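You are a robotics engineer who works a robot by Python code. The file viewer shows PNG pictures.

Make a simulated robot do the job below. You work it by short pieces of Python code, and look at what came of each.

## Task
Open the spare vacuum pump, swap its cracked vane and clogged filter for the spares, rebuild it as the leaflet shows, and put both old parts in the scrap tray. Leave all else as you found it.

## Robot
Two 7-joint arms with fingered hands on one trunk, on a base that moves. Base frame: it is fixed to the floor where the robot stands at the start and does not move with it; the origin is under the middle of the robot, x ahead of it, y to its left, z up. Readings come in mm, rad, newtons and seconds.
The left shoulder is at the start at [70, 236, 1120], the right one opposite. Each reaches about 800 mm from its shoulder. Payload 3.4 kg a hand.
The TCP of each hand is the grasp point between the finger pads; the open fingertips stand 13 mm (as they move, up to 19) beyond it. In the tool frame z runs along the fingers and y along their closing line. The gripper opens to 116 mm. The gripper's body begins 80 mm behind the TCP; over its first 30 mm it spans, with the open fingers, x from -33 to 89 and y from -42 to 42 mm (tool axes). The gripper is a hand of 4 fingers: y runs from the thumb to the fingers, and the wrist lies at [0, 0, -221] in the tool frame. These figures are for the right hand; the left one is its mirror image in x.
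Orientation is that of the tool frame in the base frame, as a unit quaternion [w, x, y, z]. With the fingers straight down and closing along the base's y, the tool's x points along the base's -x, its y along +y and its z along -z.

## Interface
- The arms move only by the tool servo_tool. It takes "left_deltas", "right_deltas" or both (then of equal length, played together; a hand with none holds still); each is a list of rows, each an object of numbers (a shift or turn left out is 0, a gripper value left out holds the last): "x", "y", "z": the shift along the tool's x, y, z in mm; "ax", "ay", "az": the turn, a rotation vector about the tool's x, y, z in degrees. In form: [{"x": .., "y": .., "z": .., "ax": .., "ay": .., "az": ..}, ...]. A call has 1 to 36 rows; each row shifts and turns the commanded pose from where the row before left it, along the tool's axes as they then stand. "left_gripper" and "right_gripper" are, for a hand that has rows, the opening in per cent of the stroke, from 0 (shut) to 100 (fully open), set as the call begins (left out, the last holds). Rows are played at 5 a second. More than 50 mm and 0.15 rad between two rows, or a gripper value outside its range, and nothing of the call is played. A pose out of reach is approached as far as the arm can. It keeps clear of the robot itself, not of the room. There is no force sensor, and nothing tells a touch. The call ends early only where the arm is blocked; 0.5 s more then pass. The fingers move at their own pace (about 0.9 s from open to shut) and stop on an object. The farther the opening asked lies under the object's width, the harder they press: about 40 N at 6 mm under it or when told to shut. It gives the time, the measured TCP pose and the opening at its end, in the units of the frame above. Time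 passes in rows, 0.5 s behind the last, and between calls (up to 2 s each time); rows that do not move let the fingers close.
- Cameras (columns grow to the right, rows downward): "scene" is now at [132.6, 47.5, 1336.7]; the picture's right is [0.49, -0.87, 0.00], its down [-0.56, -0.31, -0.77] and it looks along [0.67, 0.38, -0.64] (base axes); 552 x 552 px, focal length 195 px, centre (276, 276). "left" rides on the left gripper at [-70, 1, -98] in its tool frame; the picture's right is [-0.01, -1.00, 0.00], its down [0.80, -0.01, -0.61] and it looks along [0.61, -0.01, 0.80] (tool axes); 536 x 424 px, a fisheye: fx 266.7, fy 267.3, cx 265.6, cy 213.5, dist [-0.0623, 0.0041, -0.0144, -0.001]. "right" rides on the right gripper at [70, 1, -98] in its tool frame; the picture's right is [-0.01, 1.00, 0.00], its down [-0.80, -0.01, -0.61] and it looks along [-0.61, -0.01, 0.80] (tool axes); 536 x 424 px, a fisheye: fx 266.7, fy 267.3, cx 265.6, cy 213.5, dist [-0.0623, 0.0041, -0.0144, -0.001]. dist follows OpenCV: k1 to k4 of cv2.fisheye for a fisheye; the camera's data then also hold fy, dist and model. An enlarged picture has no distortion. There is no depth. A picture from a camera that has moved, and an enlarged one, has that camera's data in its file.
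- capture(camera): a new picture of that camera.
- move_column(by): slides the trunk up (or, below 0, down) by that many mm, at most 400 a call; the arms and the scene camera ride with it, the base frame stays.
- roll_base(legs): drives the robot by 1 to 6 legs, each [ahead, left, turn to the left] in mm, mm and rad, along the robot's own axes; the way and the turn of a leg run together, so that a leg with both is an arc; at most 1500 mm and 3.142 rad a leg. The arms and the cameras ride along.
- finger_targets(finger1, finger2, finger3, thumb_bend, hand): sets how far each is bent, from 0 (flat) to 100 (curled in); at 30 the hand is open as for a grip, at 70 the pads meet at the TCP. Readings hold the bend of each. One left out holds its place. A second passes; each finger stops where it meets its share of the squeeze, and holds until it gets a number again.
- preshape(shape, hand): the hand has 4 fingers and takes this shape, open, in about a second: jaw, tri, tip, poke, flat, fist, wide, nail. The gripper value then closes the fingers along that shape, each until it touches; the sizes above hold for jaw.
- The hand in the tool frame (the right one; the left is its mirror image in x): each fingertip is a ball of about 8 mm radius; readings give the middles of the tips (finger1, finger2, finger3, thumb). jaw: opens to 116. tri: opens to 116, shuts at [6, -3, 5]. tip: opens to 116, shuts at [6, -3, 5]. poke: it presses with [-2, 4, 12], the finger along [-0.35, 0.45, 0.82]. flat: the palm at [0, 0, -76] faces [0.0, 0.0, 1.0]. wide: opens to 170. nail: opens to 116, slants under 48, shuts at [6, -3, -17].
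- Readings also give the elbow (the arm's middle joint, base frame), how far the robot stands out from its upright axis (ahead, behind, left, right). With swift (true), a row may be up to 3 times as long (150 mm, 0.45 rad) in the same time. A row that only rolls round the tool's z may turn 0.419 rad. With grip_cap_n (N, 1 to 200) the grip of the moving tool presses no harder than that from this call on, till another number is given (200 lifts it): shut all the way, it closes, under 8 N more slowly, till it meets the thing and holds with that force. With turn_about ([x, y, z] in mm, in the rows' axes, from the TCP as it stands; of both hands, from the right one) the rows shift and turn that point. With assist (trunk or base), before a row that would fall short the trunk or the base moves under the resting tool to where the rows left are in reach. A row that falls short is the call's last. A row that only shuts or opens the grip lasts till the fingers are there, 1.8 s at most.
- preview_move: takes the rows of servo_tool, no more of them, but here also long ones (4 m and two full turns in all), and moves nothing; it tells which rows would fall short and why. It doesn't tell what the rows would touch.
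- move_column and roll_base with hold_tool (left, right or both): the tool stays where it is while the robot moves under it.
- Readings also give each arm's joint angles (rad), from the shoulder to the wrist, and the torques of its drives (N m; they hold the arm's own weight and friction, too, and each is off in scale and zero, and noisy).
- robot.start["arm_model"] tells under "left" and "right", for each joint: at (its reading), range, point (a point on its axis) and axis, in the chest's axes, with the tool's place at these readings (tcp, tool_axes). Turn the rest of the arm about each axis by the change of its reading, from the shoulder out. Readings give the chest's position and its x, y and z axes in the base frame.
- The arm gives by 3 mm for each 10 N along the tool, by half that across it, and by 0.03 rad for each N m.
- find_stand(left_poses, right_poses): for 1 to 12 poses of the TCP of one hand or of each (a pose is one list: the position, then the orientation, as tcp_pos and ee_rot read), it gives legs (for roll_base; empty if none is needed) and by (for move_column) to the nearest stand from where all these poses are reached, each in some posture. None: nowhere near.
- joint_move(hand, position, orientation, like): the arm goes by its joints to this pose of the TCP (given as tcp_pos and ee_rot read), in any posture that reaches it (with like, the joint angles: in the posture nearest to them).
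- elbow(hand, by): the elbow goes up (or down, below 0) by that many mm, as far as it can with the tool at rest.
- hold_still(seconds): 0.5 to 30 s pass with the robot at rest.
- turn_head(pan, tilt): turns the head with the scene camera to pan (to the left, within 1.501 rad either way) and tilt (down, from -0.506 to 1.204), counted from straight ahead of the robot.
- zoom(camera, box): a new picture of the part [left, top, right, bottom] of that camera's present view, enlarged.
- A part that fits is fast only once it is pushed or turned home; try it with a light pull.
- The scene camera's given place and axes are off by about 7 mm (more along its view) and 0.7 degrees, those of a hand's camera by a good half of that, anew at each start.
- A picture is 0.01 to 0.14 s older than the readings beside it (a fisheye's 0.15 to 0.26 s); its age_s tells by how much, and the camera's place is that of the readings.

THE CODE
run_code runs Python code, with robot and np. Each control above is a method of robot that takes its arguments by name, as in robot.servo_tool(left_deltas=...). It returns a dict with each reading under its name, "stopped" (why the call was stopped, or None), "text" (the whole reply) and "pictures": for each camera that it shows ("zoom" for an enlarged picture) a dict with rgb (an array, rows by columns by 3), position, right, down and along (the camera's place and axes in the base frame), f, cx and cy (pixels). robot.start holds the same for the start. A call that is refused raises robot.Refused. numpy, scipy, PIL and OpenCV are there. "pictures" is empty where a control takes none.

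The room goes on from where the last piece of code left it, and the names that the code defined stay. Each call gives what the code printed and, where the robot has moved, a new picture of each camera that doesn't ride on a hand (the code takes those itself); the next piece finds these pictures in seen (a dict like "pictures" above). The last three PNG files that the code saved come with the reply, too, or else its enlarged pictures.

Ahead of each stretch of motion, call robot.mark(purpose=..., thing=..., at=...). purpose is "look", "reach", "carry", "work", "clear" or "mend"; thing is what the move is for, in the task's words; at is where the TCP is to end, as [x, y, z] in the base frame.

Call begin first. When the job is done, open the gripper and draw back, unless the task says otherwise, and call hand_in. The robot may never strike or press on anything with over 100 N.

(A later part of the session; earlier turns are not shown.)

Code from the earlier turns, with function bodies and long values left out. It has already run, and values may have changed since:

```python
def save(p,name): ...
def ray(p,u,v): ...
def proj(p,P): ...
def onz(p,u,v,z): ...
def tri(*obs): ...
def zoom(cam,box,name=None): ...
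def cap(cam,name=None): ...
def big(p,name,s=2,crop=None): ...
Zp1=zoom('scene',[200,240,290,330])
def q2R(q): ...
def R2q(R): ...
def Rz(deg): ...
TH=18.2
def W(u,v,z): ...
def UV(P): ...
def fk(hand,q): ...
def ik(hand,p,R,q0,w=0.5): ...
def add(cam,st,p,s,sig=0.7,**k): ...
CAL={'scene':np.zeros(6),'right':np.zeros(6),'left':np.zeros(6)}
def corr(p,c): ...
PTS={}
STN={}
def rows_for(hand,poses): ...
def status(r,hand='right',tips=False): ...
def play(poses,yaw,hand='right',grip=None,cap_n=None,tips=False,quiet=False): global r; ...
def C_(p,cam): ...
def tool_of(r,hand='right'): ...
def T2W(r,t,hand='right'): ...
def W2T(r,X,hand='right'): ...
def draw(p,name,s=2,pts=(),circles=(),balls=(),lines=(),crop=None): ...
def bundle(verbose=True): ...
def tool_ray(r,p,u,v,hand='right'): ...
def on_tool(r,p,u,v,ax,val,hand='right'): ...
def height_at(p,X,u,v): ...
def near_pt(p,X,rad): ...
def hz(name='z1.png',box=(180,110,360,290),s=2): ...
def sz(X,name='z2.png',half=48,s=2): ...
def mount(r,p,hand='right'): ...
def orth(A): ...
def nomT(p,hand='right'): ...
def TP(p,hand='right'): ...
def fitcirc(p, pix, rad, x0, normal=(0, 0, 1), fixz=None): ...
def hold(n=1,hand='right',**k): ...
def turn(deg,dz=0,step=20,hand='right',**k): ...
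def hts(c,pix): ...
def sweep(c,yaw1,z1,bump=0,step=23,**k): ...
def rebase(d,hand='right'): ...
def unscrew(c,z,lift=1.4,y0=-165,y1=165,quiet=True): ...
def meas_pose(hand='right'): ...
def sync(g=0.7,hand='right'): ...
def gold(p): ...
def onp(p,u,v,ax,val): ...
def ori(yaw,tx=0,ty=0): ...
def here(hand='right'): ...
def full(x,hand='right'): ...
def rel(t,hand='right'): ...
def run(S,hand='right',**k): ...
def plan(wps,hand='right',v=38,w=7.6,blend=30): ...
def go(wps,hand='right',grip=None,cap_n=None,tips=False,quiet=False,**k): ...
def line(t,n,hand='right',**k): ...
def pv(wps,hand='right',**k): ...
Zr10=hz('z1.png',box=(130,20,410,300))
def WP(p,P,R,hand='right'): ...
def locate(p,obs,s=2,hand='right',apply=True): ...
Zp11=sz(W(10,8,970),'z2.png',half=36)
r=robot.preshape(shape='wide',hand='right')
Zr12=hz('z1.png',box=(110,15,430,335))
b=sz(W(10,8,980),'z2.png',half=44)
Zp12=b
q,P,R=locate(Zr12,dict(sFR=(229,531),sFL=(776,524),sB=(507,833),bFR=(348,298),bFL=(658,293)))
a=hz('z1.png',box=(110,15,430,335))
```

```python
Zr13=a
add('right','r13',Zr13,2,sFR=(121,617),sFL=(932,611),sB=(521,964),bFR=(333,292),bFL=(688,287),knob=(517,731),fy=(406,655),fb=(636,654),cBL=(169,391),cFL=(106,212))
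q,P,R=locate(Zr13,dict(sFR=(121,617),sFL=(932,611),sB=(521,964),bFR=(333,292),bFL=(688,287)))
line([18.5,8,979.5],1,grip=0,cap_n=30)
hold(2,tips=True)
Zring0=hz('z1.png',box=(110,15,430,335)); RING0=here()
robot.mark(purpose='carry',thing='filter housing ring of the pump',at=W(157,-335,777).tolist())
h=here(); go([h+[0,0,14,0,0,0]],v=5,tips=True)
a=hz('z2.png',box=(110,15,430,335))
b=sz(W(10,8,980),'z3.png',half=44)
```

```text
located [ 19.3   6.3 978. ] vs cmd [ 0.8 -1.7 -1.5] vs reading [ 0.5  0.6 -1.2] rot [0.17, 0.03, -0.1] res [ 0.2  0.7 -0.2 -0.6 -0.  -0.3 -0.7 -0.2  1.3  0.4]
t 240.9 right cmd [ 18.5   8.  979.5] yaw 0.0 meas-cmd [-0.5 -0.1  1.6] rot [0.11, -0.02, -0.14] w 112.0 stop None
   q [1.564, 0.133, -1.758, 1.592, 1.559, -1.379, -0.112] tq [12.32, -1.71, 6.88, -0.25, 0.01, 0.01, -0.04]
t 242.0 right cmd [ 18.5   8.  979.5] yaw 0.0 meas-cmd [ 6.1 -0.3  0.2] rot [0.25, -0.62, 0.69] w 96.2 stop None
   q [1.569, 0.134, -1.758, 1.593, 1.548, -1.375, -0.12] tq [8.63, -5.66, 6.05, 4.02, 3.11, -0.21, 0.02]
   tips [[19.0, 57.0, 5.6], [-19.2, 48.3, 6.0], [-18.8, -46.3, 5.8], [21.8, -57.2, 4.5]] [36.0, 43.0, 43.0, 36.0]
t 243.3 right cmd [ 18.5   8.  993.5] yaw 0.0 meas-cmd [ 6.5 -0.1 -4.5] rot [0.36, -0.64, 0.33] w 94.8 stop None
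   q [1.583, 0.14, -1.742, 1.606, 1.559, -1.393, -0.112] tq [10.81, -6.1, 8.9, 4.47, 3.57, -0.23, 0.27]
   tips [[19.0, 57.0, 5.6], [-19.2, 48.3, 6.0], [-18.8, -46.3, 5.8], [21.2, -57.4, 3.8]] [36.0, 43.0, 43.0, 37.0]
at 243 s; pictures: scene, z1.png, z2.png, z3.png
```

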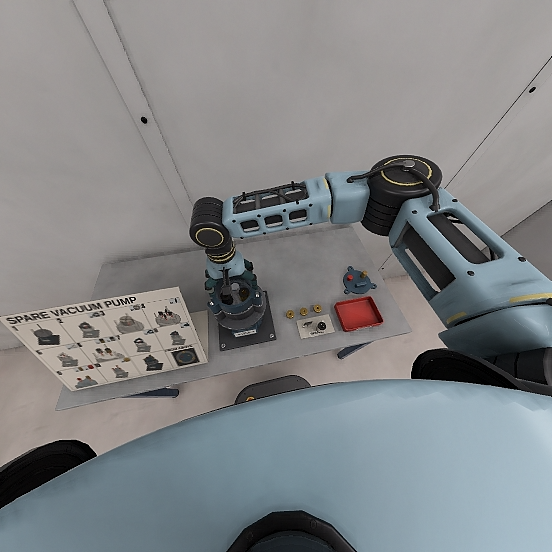

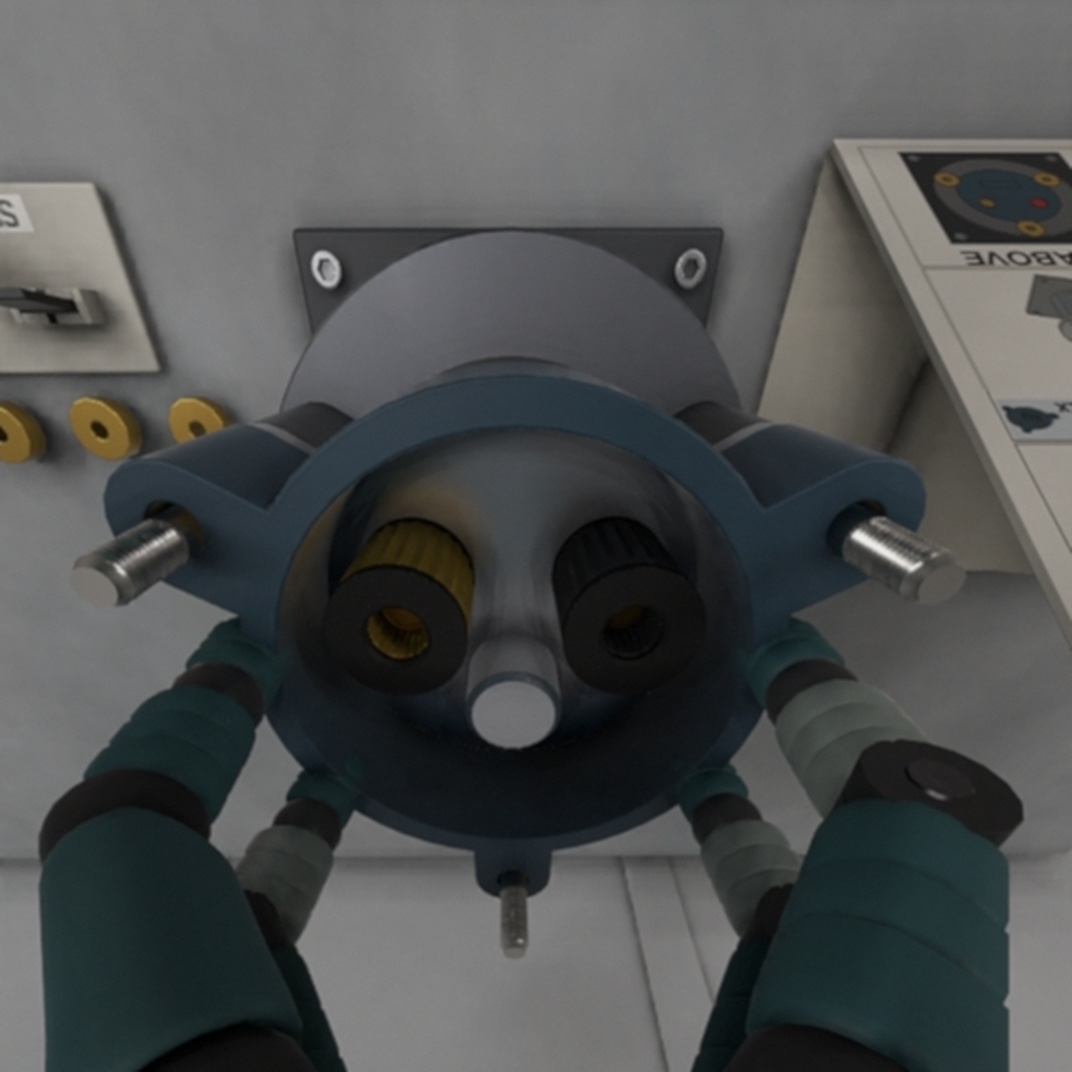

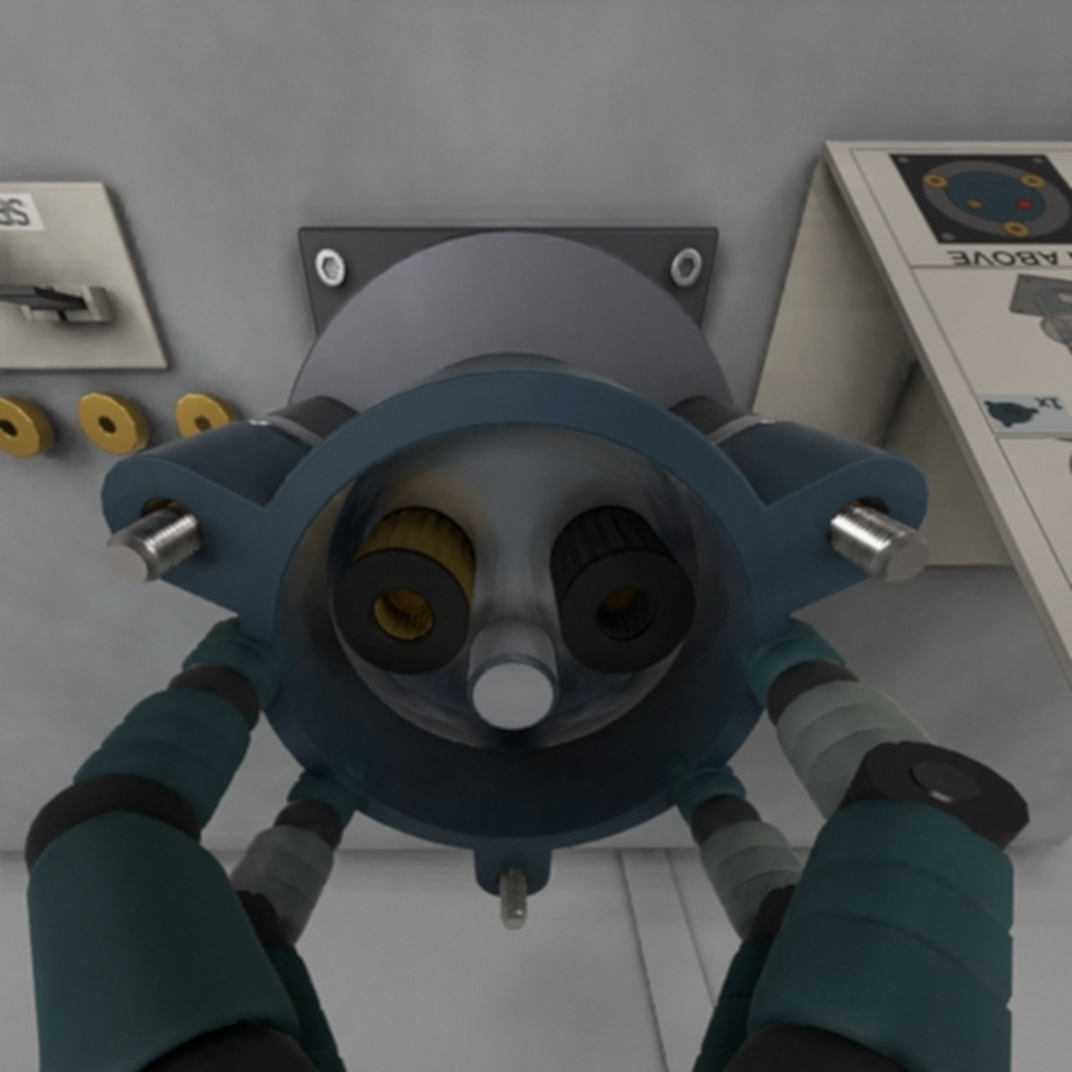

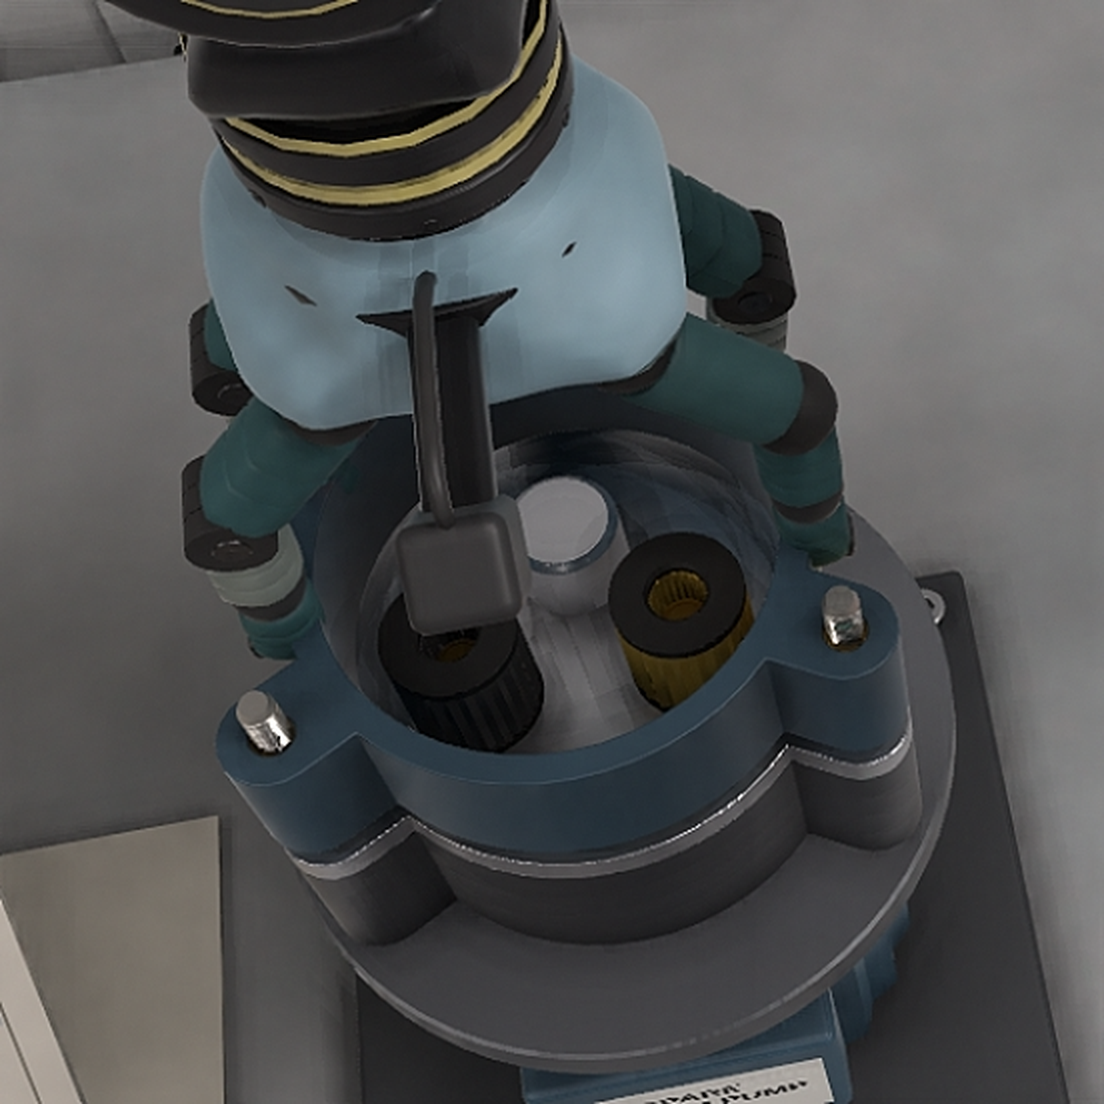

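```python
h=here(); line(h+[6.5,0,2,0,0,0],3,tips=True)
a2=hz('z2.png',box=(110,15,430,335))
b=sz(W(10,8,980),'z3.png',half=44)
```

```text
t 244.3 right cmd [ 25.    8.  995.5] yaw 0.0 meas-cmd [ 0.2 -1.2 -1.1] rot [0.27, -0.51, 0.33] w 94.7 stop None
   q [1.585, 0.136, -1.731, 1.583, 1.573, -1.405, -0.133] tq [11.88, -1.93, 8.15, 0.26, 0.67, 0.15, 0.12]
   tips [[19.0, 57.0, 5.6], [-18.8, 46.5, 5.5], [-18.8, -46.3, 5.8], [21.2, -57.4, 3.8]] [36.0, 43.0, 43.0, 37.0]
at 244 s; pictures: scene, z2.png, z3.png
```

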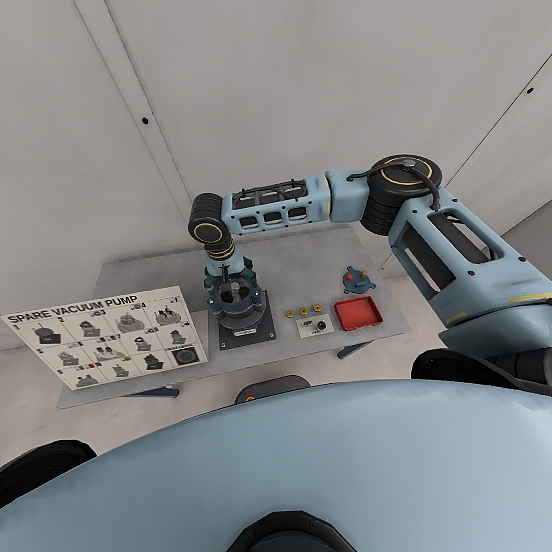

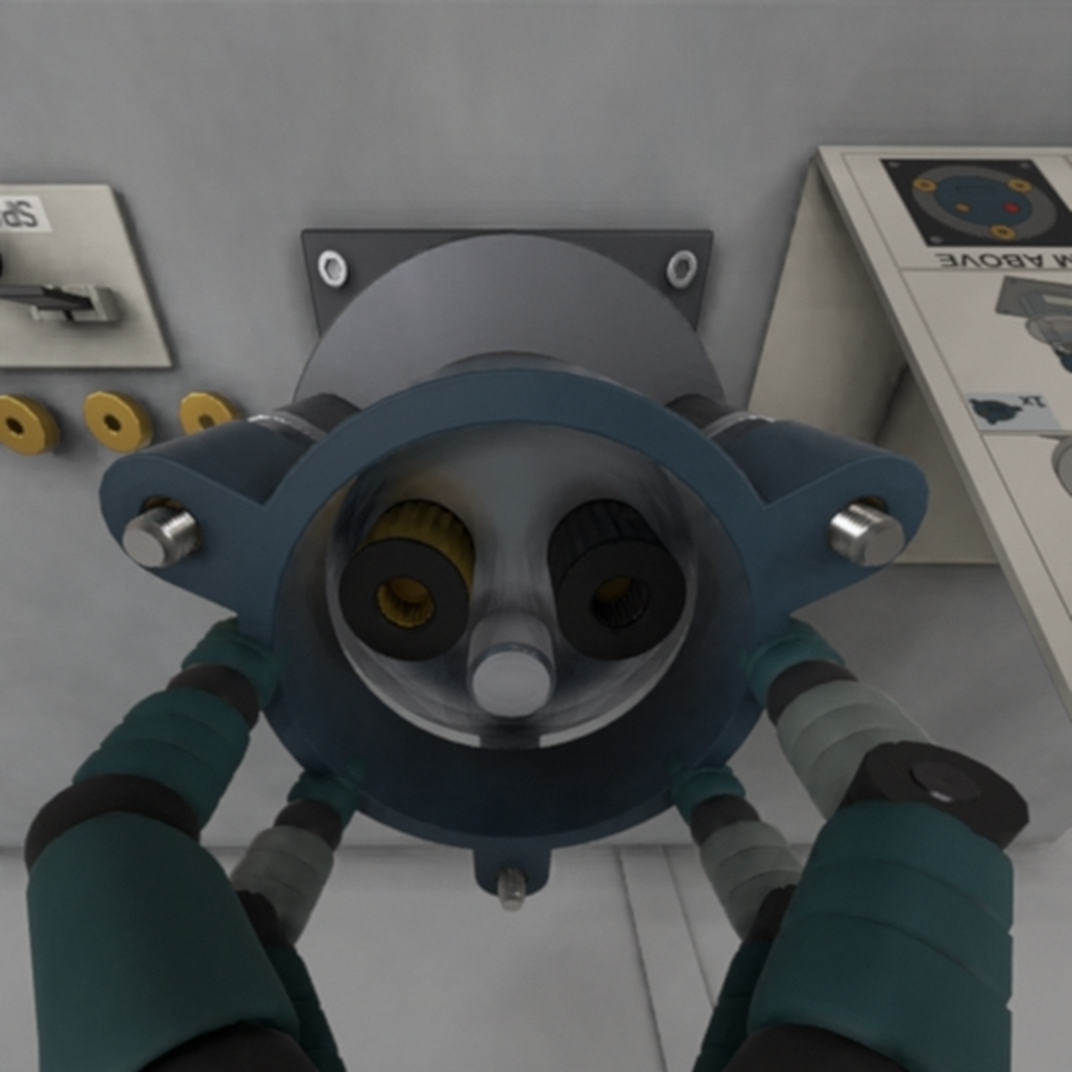

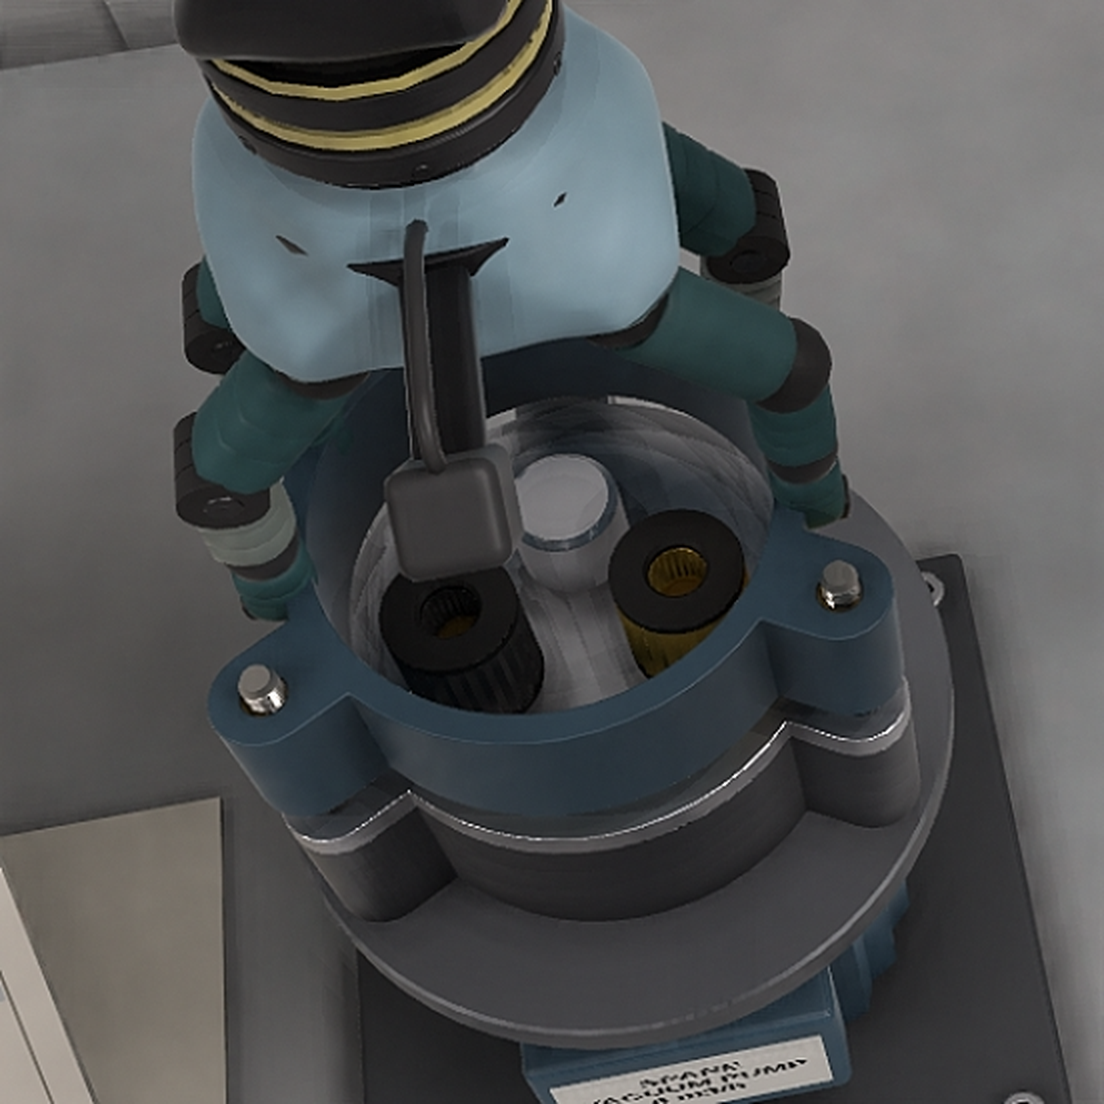

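```python
h=here(); go([(26.3,8,1002),(26.3,8,1052)],v=9,blend=2,tips=True)
Zring1=hz('z2.png',box=(110,15,430,335)); RING1=here()
b=sz(W(10,8,990),'z3.png',half=44)
```

```text
t 246.8 right cmd [  26.3    8.  1052. ] yaw 0.0 meas-cmd [ 1.  -1.3  2. ] rot [0.23, -0.04, -0.14] w 94.1 stop None
   q [1.656, 0.147, -1.646, 1.585, 1.653, -1.501, -0.14] tq [12.78, -0.58, 7.48, -1.0, -0.03, 0.05, -0.14]
   tips [[19.0, 57.0, 5.6], [-18.8, 46.5, 5.5], [-18.8, -46.3, 5.8], [21.2, -57.4, 3.8]] [36.0, 43.0, 43.0, 37.0]
at 247 s; pictures: scene, z2.png, z3.png
```

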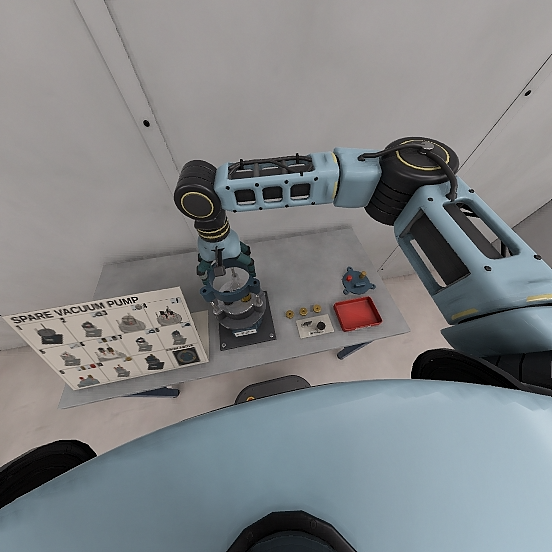

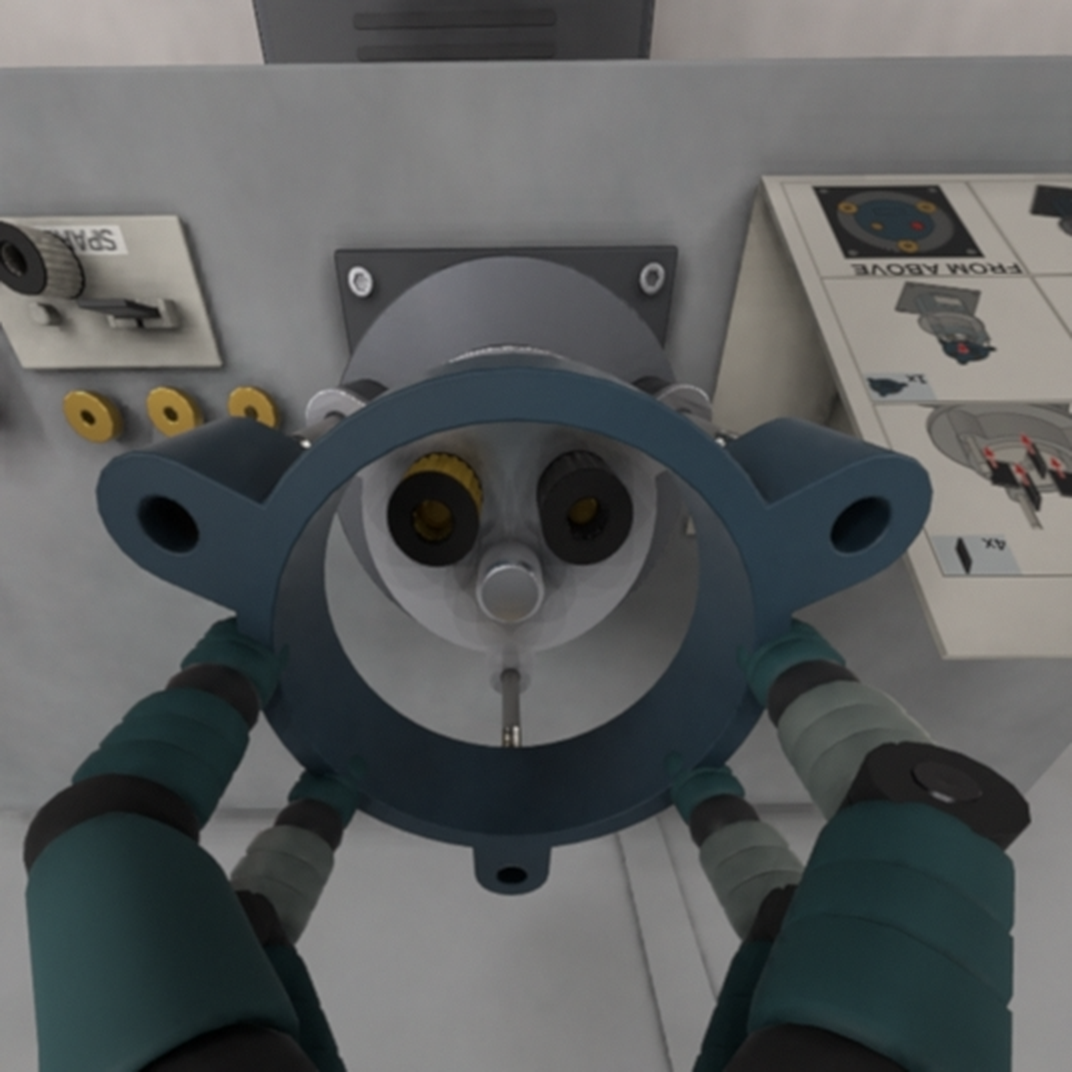

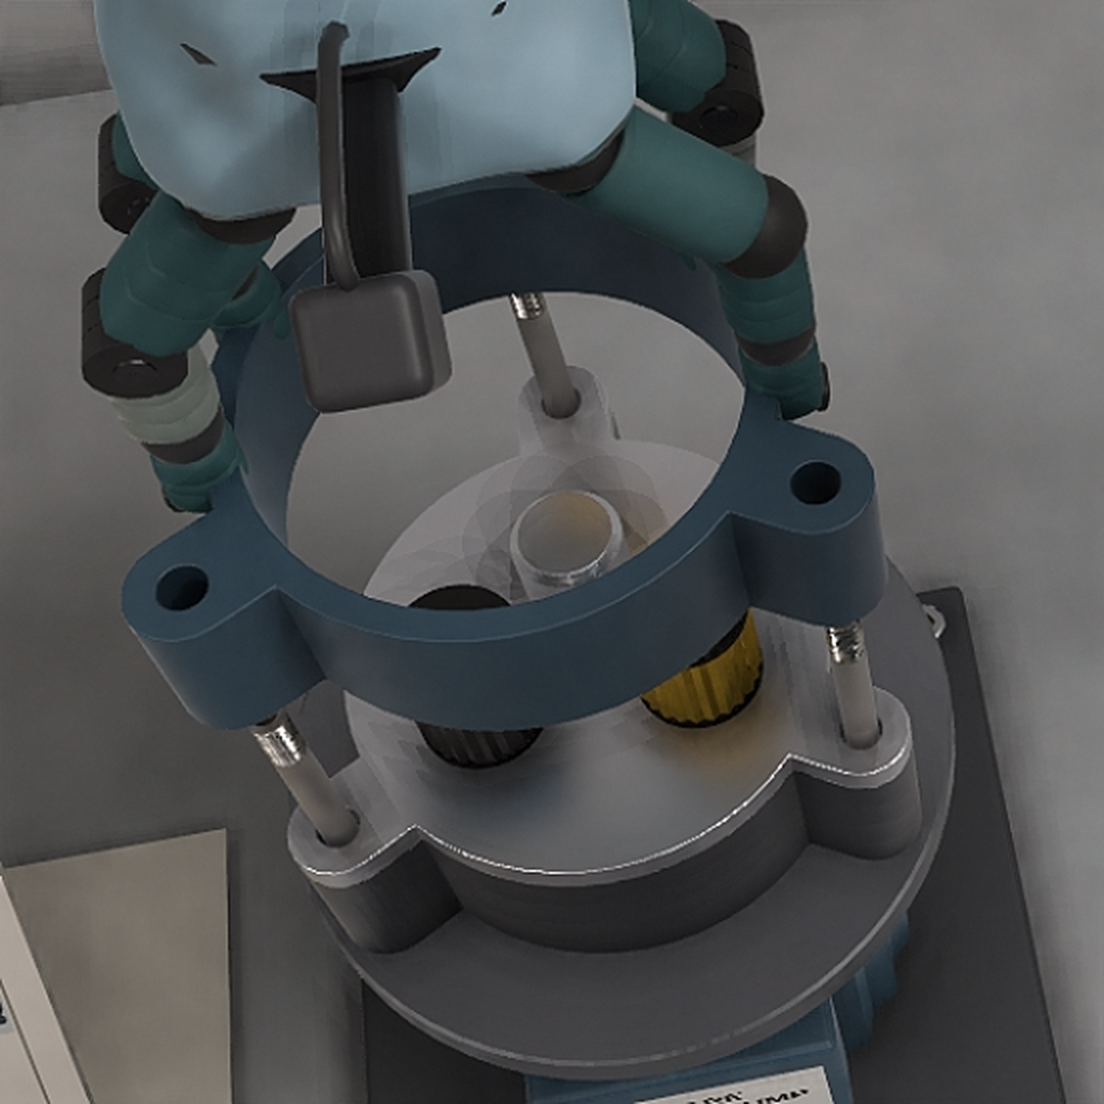

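```python
pv([(28,5,1068),(70,-190,1062),(157,-335,900),(157,-335,787)],blend=[12,80,60],v=32)
go([(28,5,1068),(70,-190,1062),(157,-335,900),(157,-335,787)],blend=[12,80,60],v=32,tips=True)
sync(0.5)
go([(157,-335,776)],v=4)
a=hz('z2.png',box=(110,15,430,335),s=1.5)
b=sz(W(130,-360,770),'z1.png',half=44)
Zp14=sz(W(10,8,970),'z3.png',half=36)
```

```text
19 every row is in reach
right fingertips at the last pose, as now bent (base frame): [[829.0, 259.0, 782.0], [868.0, 262.0, 781.0], [898.0, 172.0, 781.0], [863.0, 150.0, 783.0]]
t 251.7 right cmd [ 157. -335.  787.] yaw 0.0 meas-cmd [-1.   1.  -0.2] rot [0.23, -0.04, -0.14] w 94.2 stop None
   q [1.169, 0.576, -1.791, 0.915, 1.562, -1.016, -1.194] tq [14.69, 0.33, 4.71, -1.18, -0.11, -0.03, -0.09]
   tips [[19.0, 57.0, 5.6], [-18.8, 46.5, 5.5], [-18.8, -46.3, 5.8], [21.2, -57.4, 3.8]] [36.0, 43.0, 43.0, 37.0]
   sync [-1.6  0.7 -0.2] [0.21, -0.09, -0.13]
t 252.9 right cmd [ 157. -335.  776.] yaw 0.0 meas-cmd [ 0.2 -0.6  2. ] rot [0.3, -0.28, -0.14] w 94.2 stop None
   q [1.143, 0.541, -1.78, 0.846, 1.569, -1.0, -1.227] tq [13.04, -0.45, 4.51, -0.78, -0.1, 0.25, -0.11]
at 253 s; pictures: scene, z2.png, z1.png, z3.png
```

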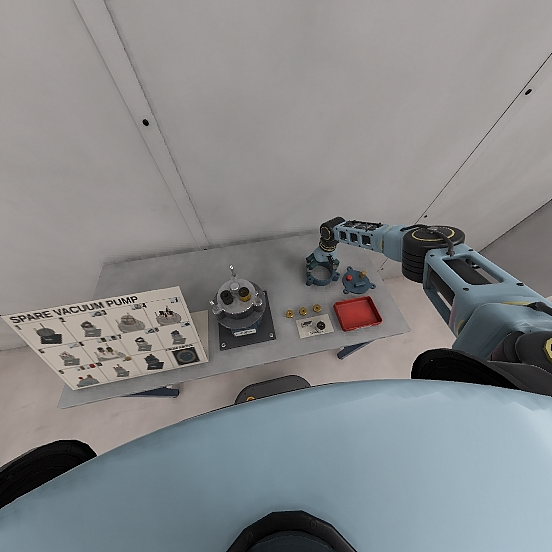

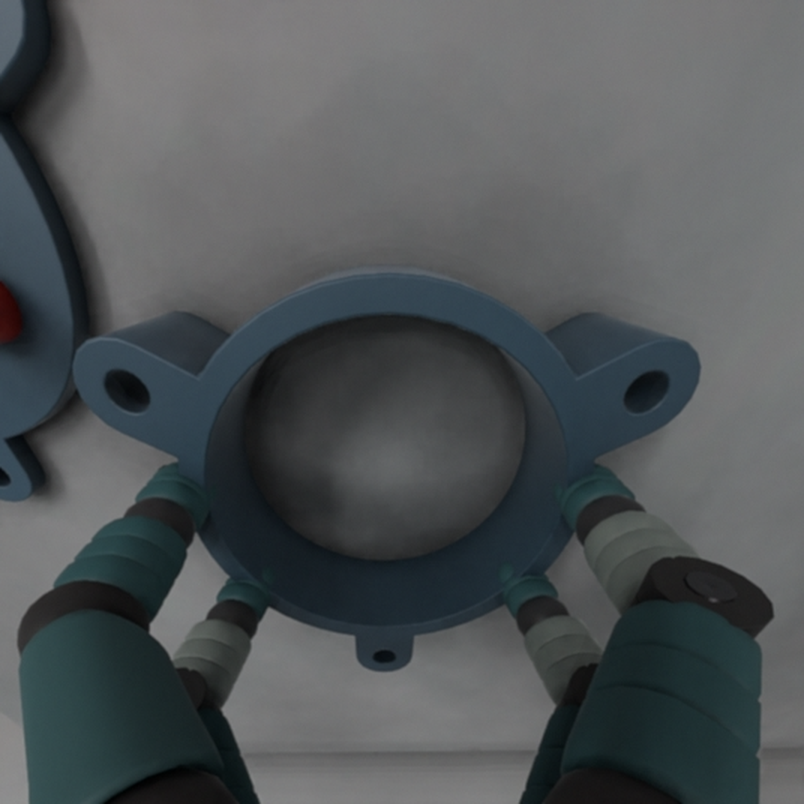

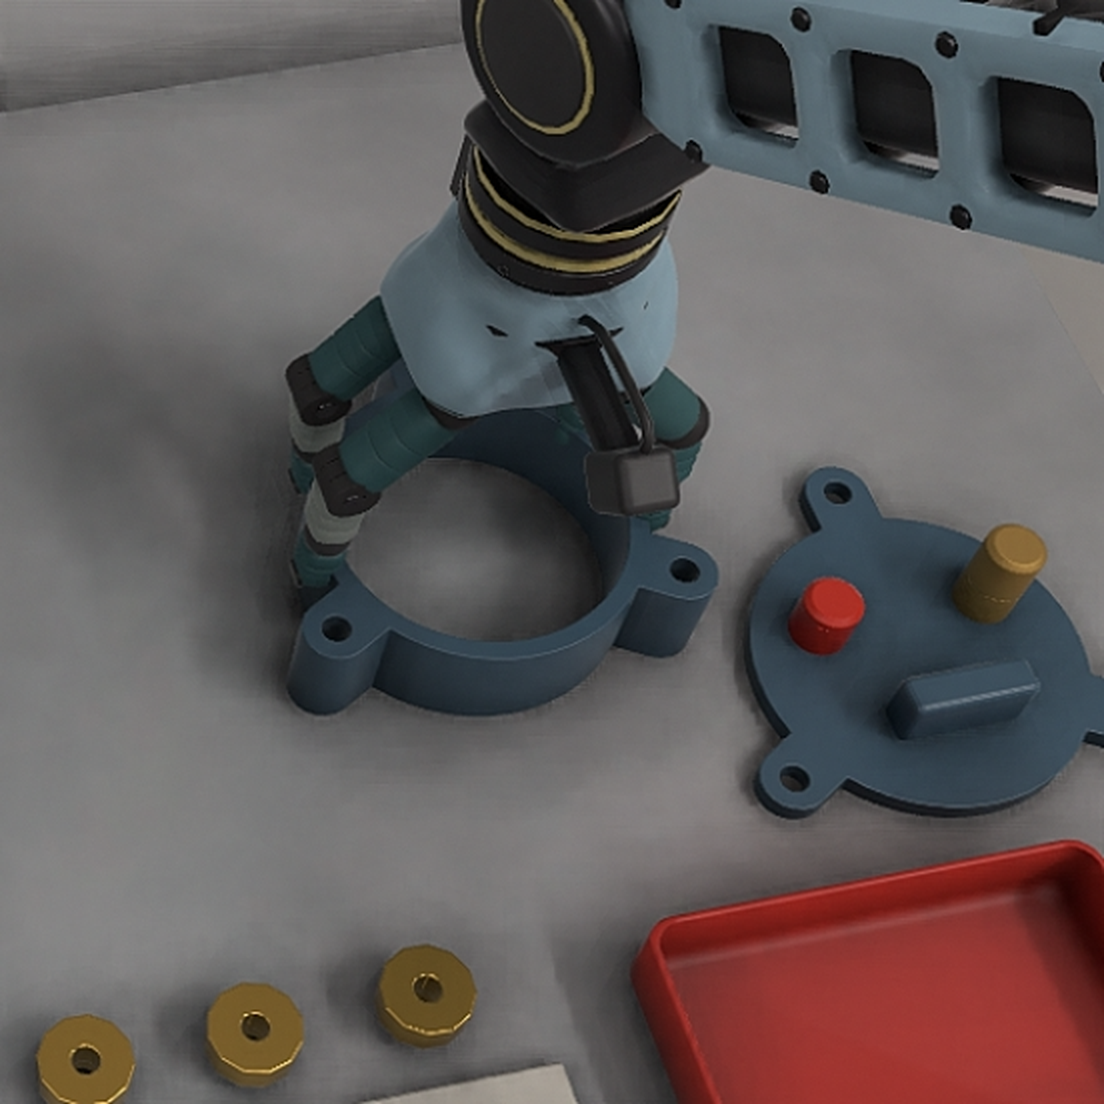

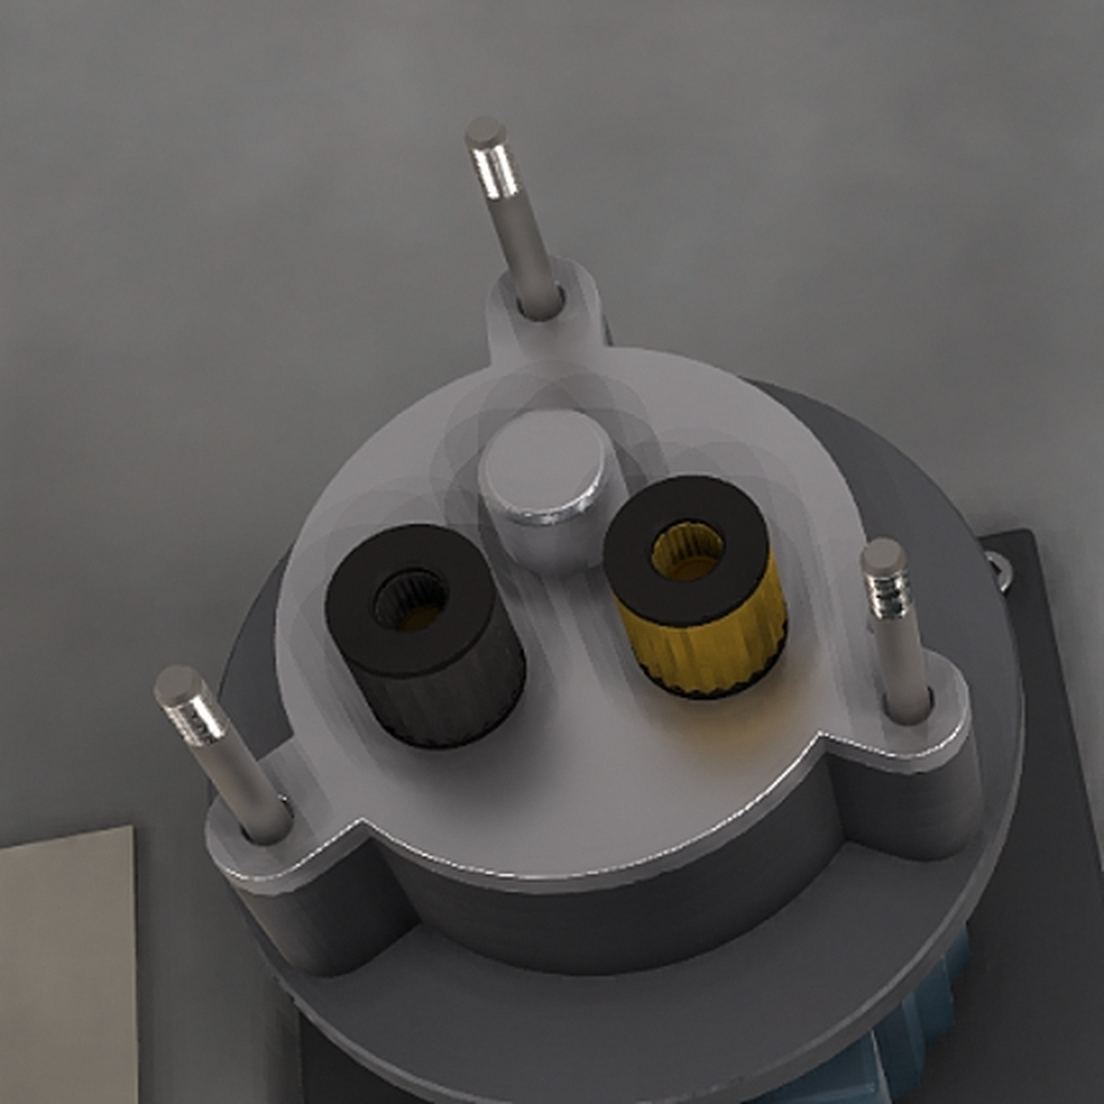

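```python
robot.mark(purpose='clear',thing='filter housing ring of the pump',at=W(157,-335,830).tolist())
hold(3,grip=76,tips=True)
go([(155,-335,835)],v=16,tips=True)
Zring2=hz('z2.png',box=(110,15,430,335),s=1.5); RING2=here()
add('scene','s14',Zp14,2,sB=(485,133),sFR=(884,556),sFL=(178,684),fy=(688,550),fb=(410,599),knob=(545,462))
bundle(False); print({n:UV(PTS[n]) for n in ('fb','fy','knob','sB','sFL','sFR')})
def finger_pts(y):
    ys=[8,18.4,26,45,66.5]
    tip=np.array([y,np.interp(y,ys,[4.3,4.2,3.8,6,5])])
    dip=np.array([np.interp(y,ys,[19.5,27.8,35,48,62.5]),np.interp(y,ys,[-11.5,-12.3,-13.5,-12.5,-11.8])])
    pip=np.array([np.interp(y,ys,[39,44,49,52,55]),-40.]); mcp=np.array([28,-79.])
    out=[]
    for a,b,ra,rb in ((tip,dip,7.6,8.8),(dip,pip,9.3,11),(pip,mcp,11.5,12)):
        for t in np.linspace(0,1,8): out.append(np.r_[a+(b-a)*t,ra+(rb-ra)*t])
    return np.array(out)
def hand_spheres(state,ys):
    # ys: tip offsets of finger1, finger2, finger3, thumb
    R=Rz(-TH)@ori(*state[3:]); S=[]
    for (sx,sy),y in zip(((1,1),(-1,1),(-1,-1),(1,-1)),ys):
        f=finger_pts(y); S.append(np.c_[np.array(state[:3])+(R@np.c_[np.full(len(f),19*sx),sy*f[:,0],f[:,1]].T).T,f[:,2]])
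    return np.vstack(S)
def cyl_clear(S,c,rad,top):
    dr=np.hypot(S[:,0]-c[0],S[:,1]-c[1])-rad; dz=S[:,2]-top
    return (np.where((dr>0)&(dz>0),np.hypot(dr,dz),np.maximum(dr,dz))-S[:,3]).min()
OBJ={'sFL':(4,1003.2),'sFR':(4,1003.2),'sB':(4,1003.2),'knob':(12,UV(PTS['knob'])[2]),'fy':(15.2,980)}
fb=UV(PTS['fb'])
for yaw in range(-90,91,10):
    out={}
    for n,(rad,top) in OBJ.items():
        out[n]=min(cyl_clear(hand_spheres([fb[0],fb[1],975+dz,yaw,0,0],[y]*4),UV(PTS[n]),rad,top) for y,dz in ((16,0),(16,10),(16,20),(16,30),(8,0)))
    print(yaw,{k:round(v,1) for k,v in out.items() if v<15})
```

```text
t 254.5 right cmd [ 157. -335.  776.] yaw 0.0 meas-cmd [-0.5  0.9  0.1] rot [0.11, -0.02, -0.14] w 127.5 stop None
   q [1.141, 0.534, -1.778, 0.834, 1.574, -1.005, -1.234] tq [13.09, 0.89, 3.94, -0.73, -0.06, 0.09, -0.05]
   tips [[18.6, 72.6, 0.3], [-19.2, 71.9, 0.6], [-18.7, -72.2, 0.4], [19.1, -73.2, 0.8]] [23.0, 24.0, 24.0, 28.0]
t 256.4 right cmd [ 155. -335.  835.] yaw 0.0 meas-cmd [1.2 0.7 0.1] rot [0.11, -0.02, -0.14] w 127.2 stop None
   q [1.279, 0.67, -1.812, 1.093, 1.557, -1.089, -1.119] tq [12.99, 0.36, 4.96, -0.69, -0.05, 0.04, -0.11]
   tips [[18.6, 72.6, 0.3], [-19.2, 71.9, 0.6], [-19.1, -73.0, 1.1], [19.1, -73.2, 0.8]] [23.0, 24.0, 23.0, 28.0]
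{'fb': array([ -0.9,  33. , 977.7]), 'fy': array([ -1. , -17.1, 976.9]), 'knob': array([ 29. ,   7.7, 966.6]), 'sB': array([  80.8,    7.4, 1003.5]), 'sFL': array([ -22.7,   68.1, 1003.6]), 'sFR': array([ -23.6,  -51.8, 1003.6])}
-90 {'sFL': np.float64(2.5), 'knob': np.float64(-2.3), 'fy': np.float64(9.3)}
-80 {'sFL': np.float64(6.4), 'knob': np.float64(-2.8), 'fy': np.float64(7.3)}
-70 {'sFL': np.float64(9.6), 'knob': np.float64(-2.2), 'fy': np.float64(4.6)}
-60 {'sFL': np.float64(11.6), 'knob': np.float64(-0.2), 'fy': np.float64(1.1)}
-50 {'sFL': np.float64(10.4), 'knob': np.float64(1.1), 'fy': np.float64(-1.7)}
-40 {'sFL': np.float64(8.0), 'knob': np.float64(2.9), 'fy': np.float64(-2.8)}
-30 {'sFL': np.float64(4.1), 'knob': np.float64(1.0), 'fy': np.float64(-1.9)}
-20 {'sFL': np.float64(-0.3), 'knob': np.float64(-0.3), 'fy': np.float64(0.1)}
-10 {'sFL': np.float64(-5.7), 'knob': np.float64(-2.3), 'fy': np.float64(3.4)}
0 {'sFL': np.float64(-10.6), 'knob': np.float64(-2.8), 'fy': np.float64(7.8)}
10 {'sFL': np.float64(-9.8), 'knob': np.float64(-2.2), 'fy': np.float64(3.3)}
20 {'sFL': np.float64(-2.8), 'knob': np.float64(-0.3), 'fy': np.float64(0.1)}
30 {'sFL': np.float64(3.9), 'knob': np.float64(2.8), 'fy': np.float64(-1.9)}
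40 {'sFL': np.float64(-0.3), 'knob': np.float64(6.4), 'fy': np.float64(-2.8)}
50 {'sFL': np.float64(-7.1), 'knob': np.float64(10.1), 'fy': np.float64(-1.7)}
60 {'sFL': np.float64(-10.7), 'knob': np.float64(6.2), 'fy': np.float64(1.2)}
70 {'sFL': np.float64(-7.5), 'knob': np.float64(2.6), 'fy': np.float64(4.6)}
80 {'sFL': np.float64(-2.3), 'knob': np.float64(-0.4), 'fy': np.float64(7.4)}
90 {'sFL': np.float64(2.5), 'knob': np.float64(-2.3), 'fy': np.float64(9.3)}
at 256 s; pictures: scene, z2.png
```

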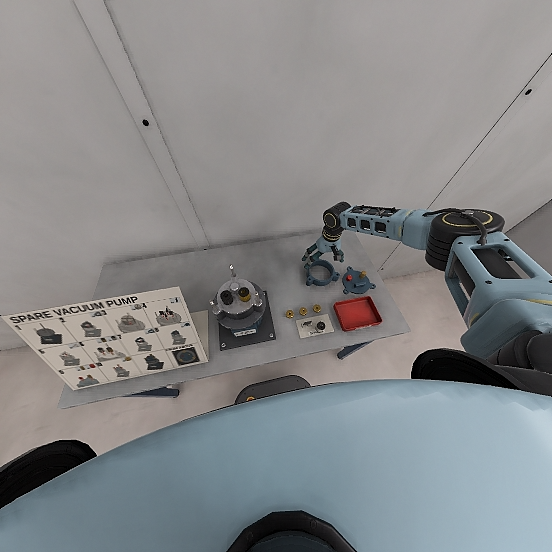

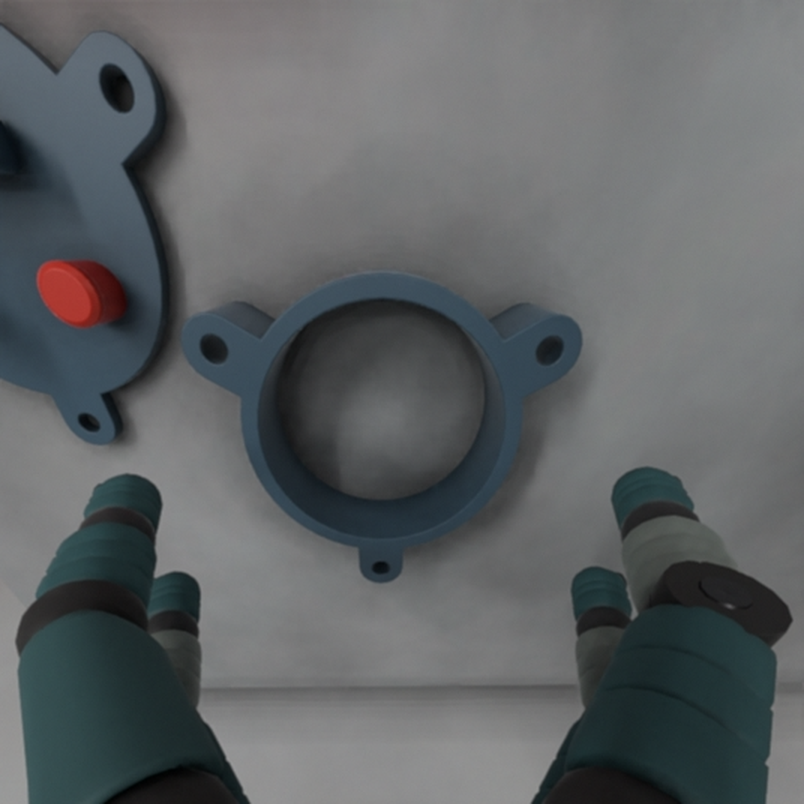

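```python
robot.mark(purpose='reach',thing='clogged filter',at=PTS['fb'].tolist())
r=robot.preshape(shape='jaw',hand='right')
go([(140,-310,950,-8),(60,-150,1060,-35),(fb[0],fb[1],1060,-58),(fb[0],fb[1],1022,-58)],blend=[50,80,25],grip=13,cap_n=8,quiet=True)
go([(fb[0],fb[1],1002,-58)],v=8,tips=True)
Zr15=hz('z1.png',box=(140,30,400,290))
b=sz(W(0,20,980),'z2.png',half=40)
```

```text
t 263.5 right cmd [  -0.9   33.  1002. ] yaw -58.0 meas-cmd [0.6 0.5 0.5] rot [0.32, 0.04, -0.19] w 13.6 stop None
   q [1.609, 0.059, -1.731, 1.587, 1.604, -1.407, 0.965] tq [11.34, -1.12, 6.35, -0.63, -0.16, 0.18, 0.01]
   tips [[19.0, 14.6, 5.2], [-19.8, 15.2, 5.1], [-19.1, -15.8, 4.8], [19.2, -15.5, 4.7]] [65.0, 65.0, 65.0, 66.0]
at 264 s; pictures: scene, z1.png, z2.png
```

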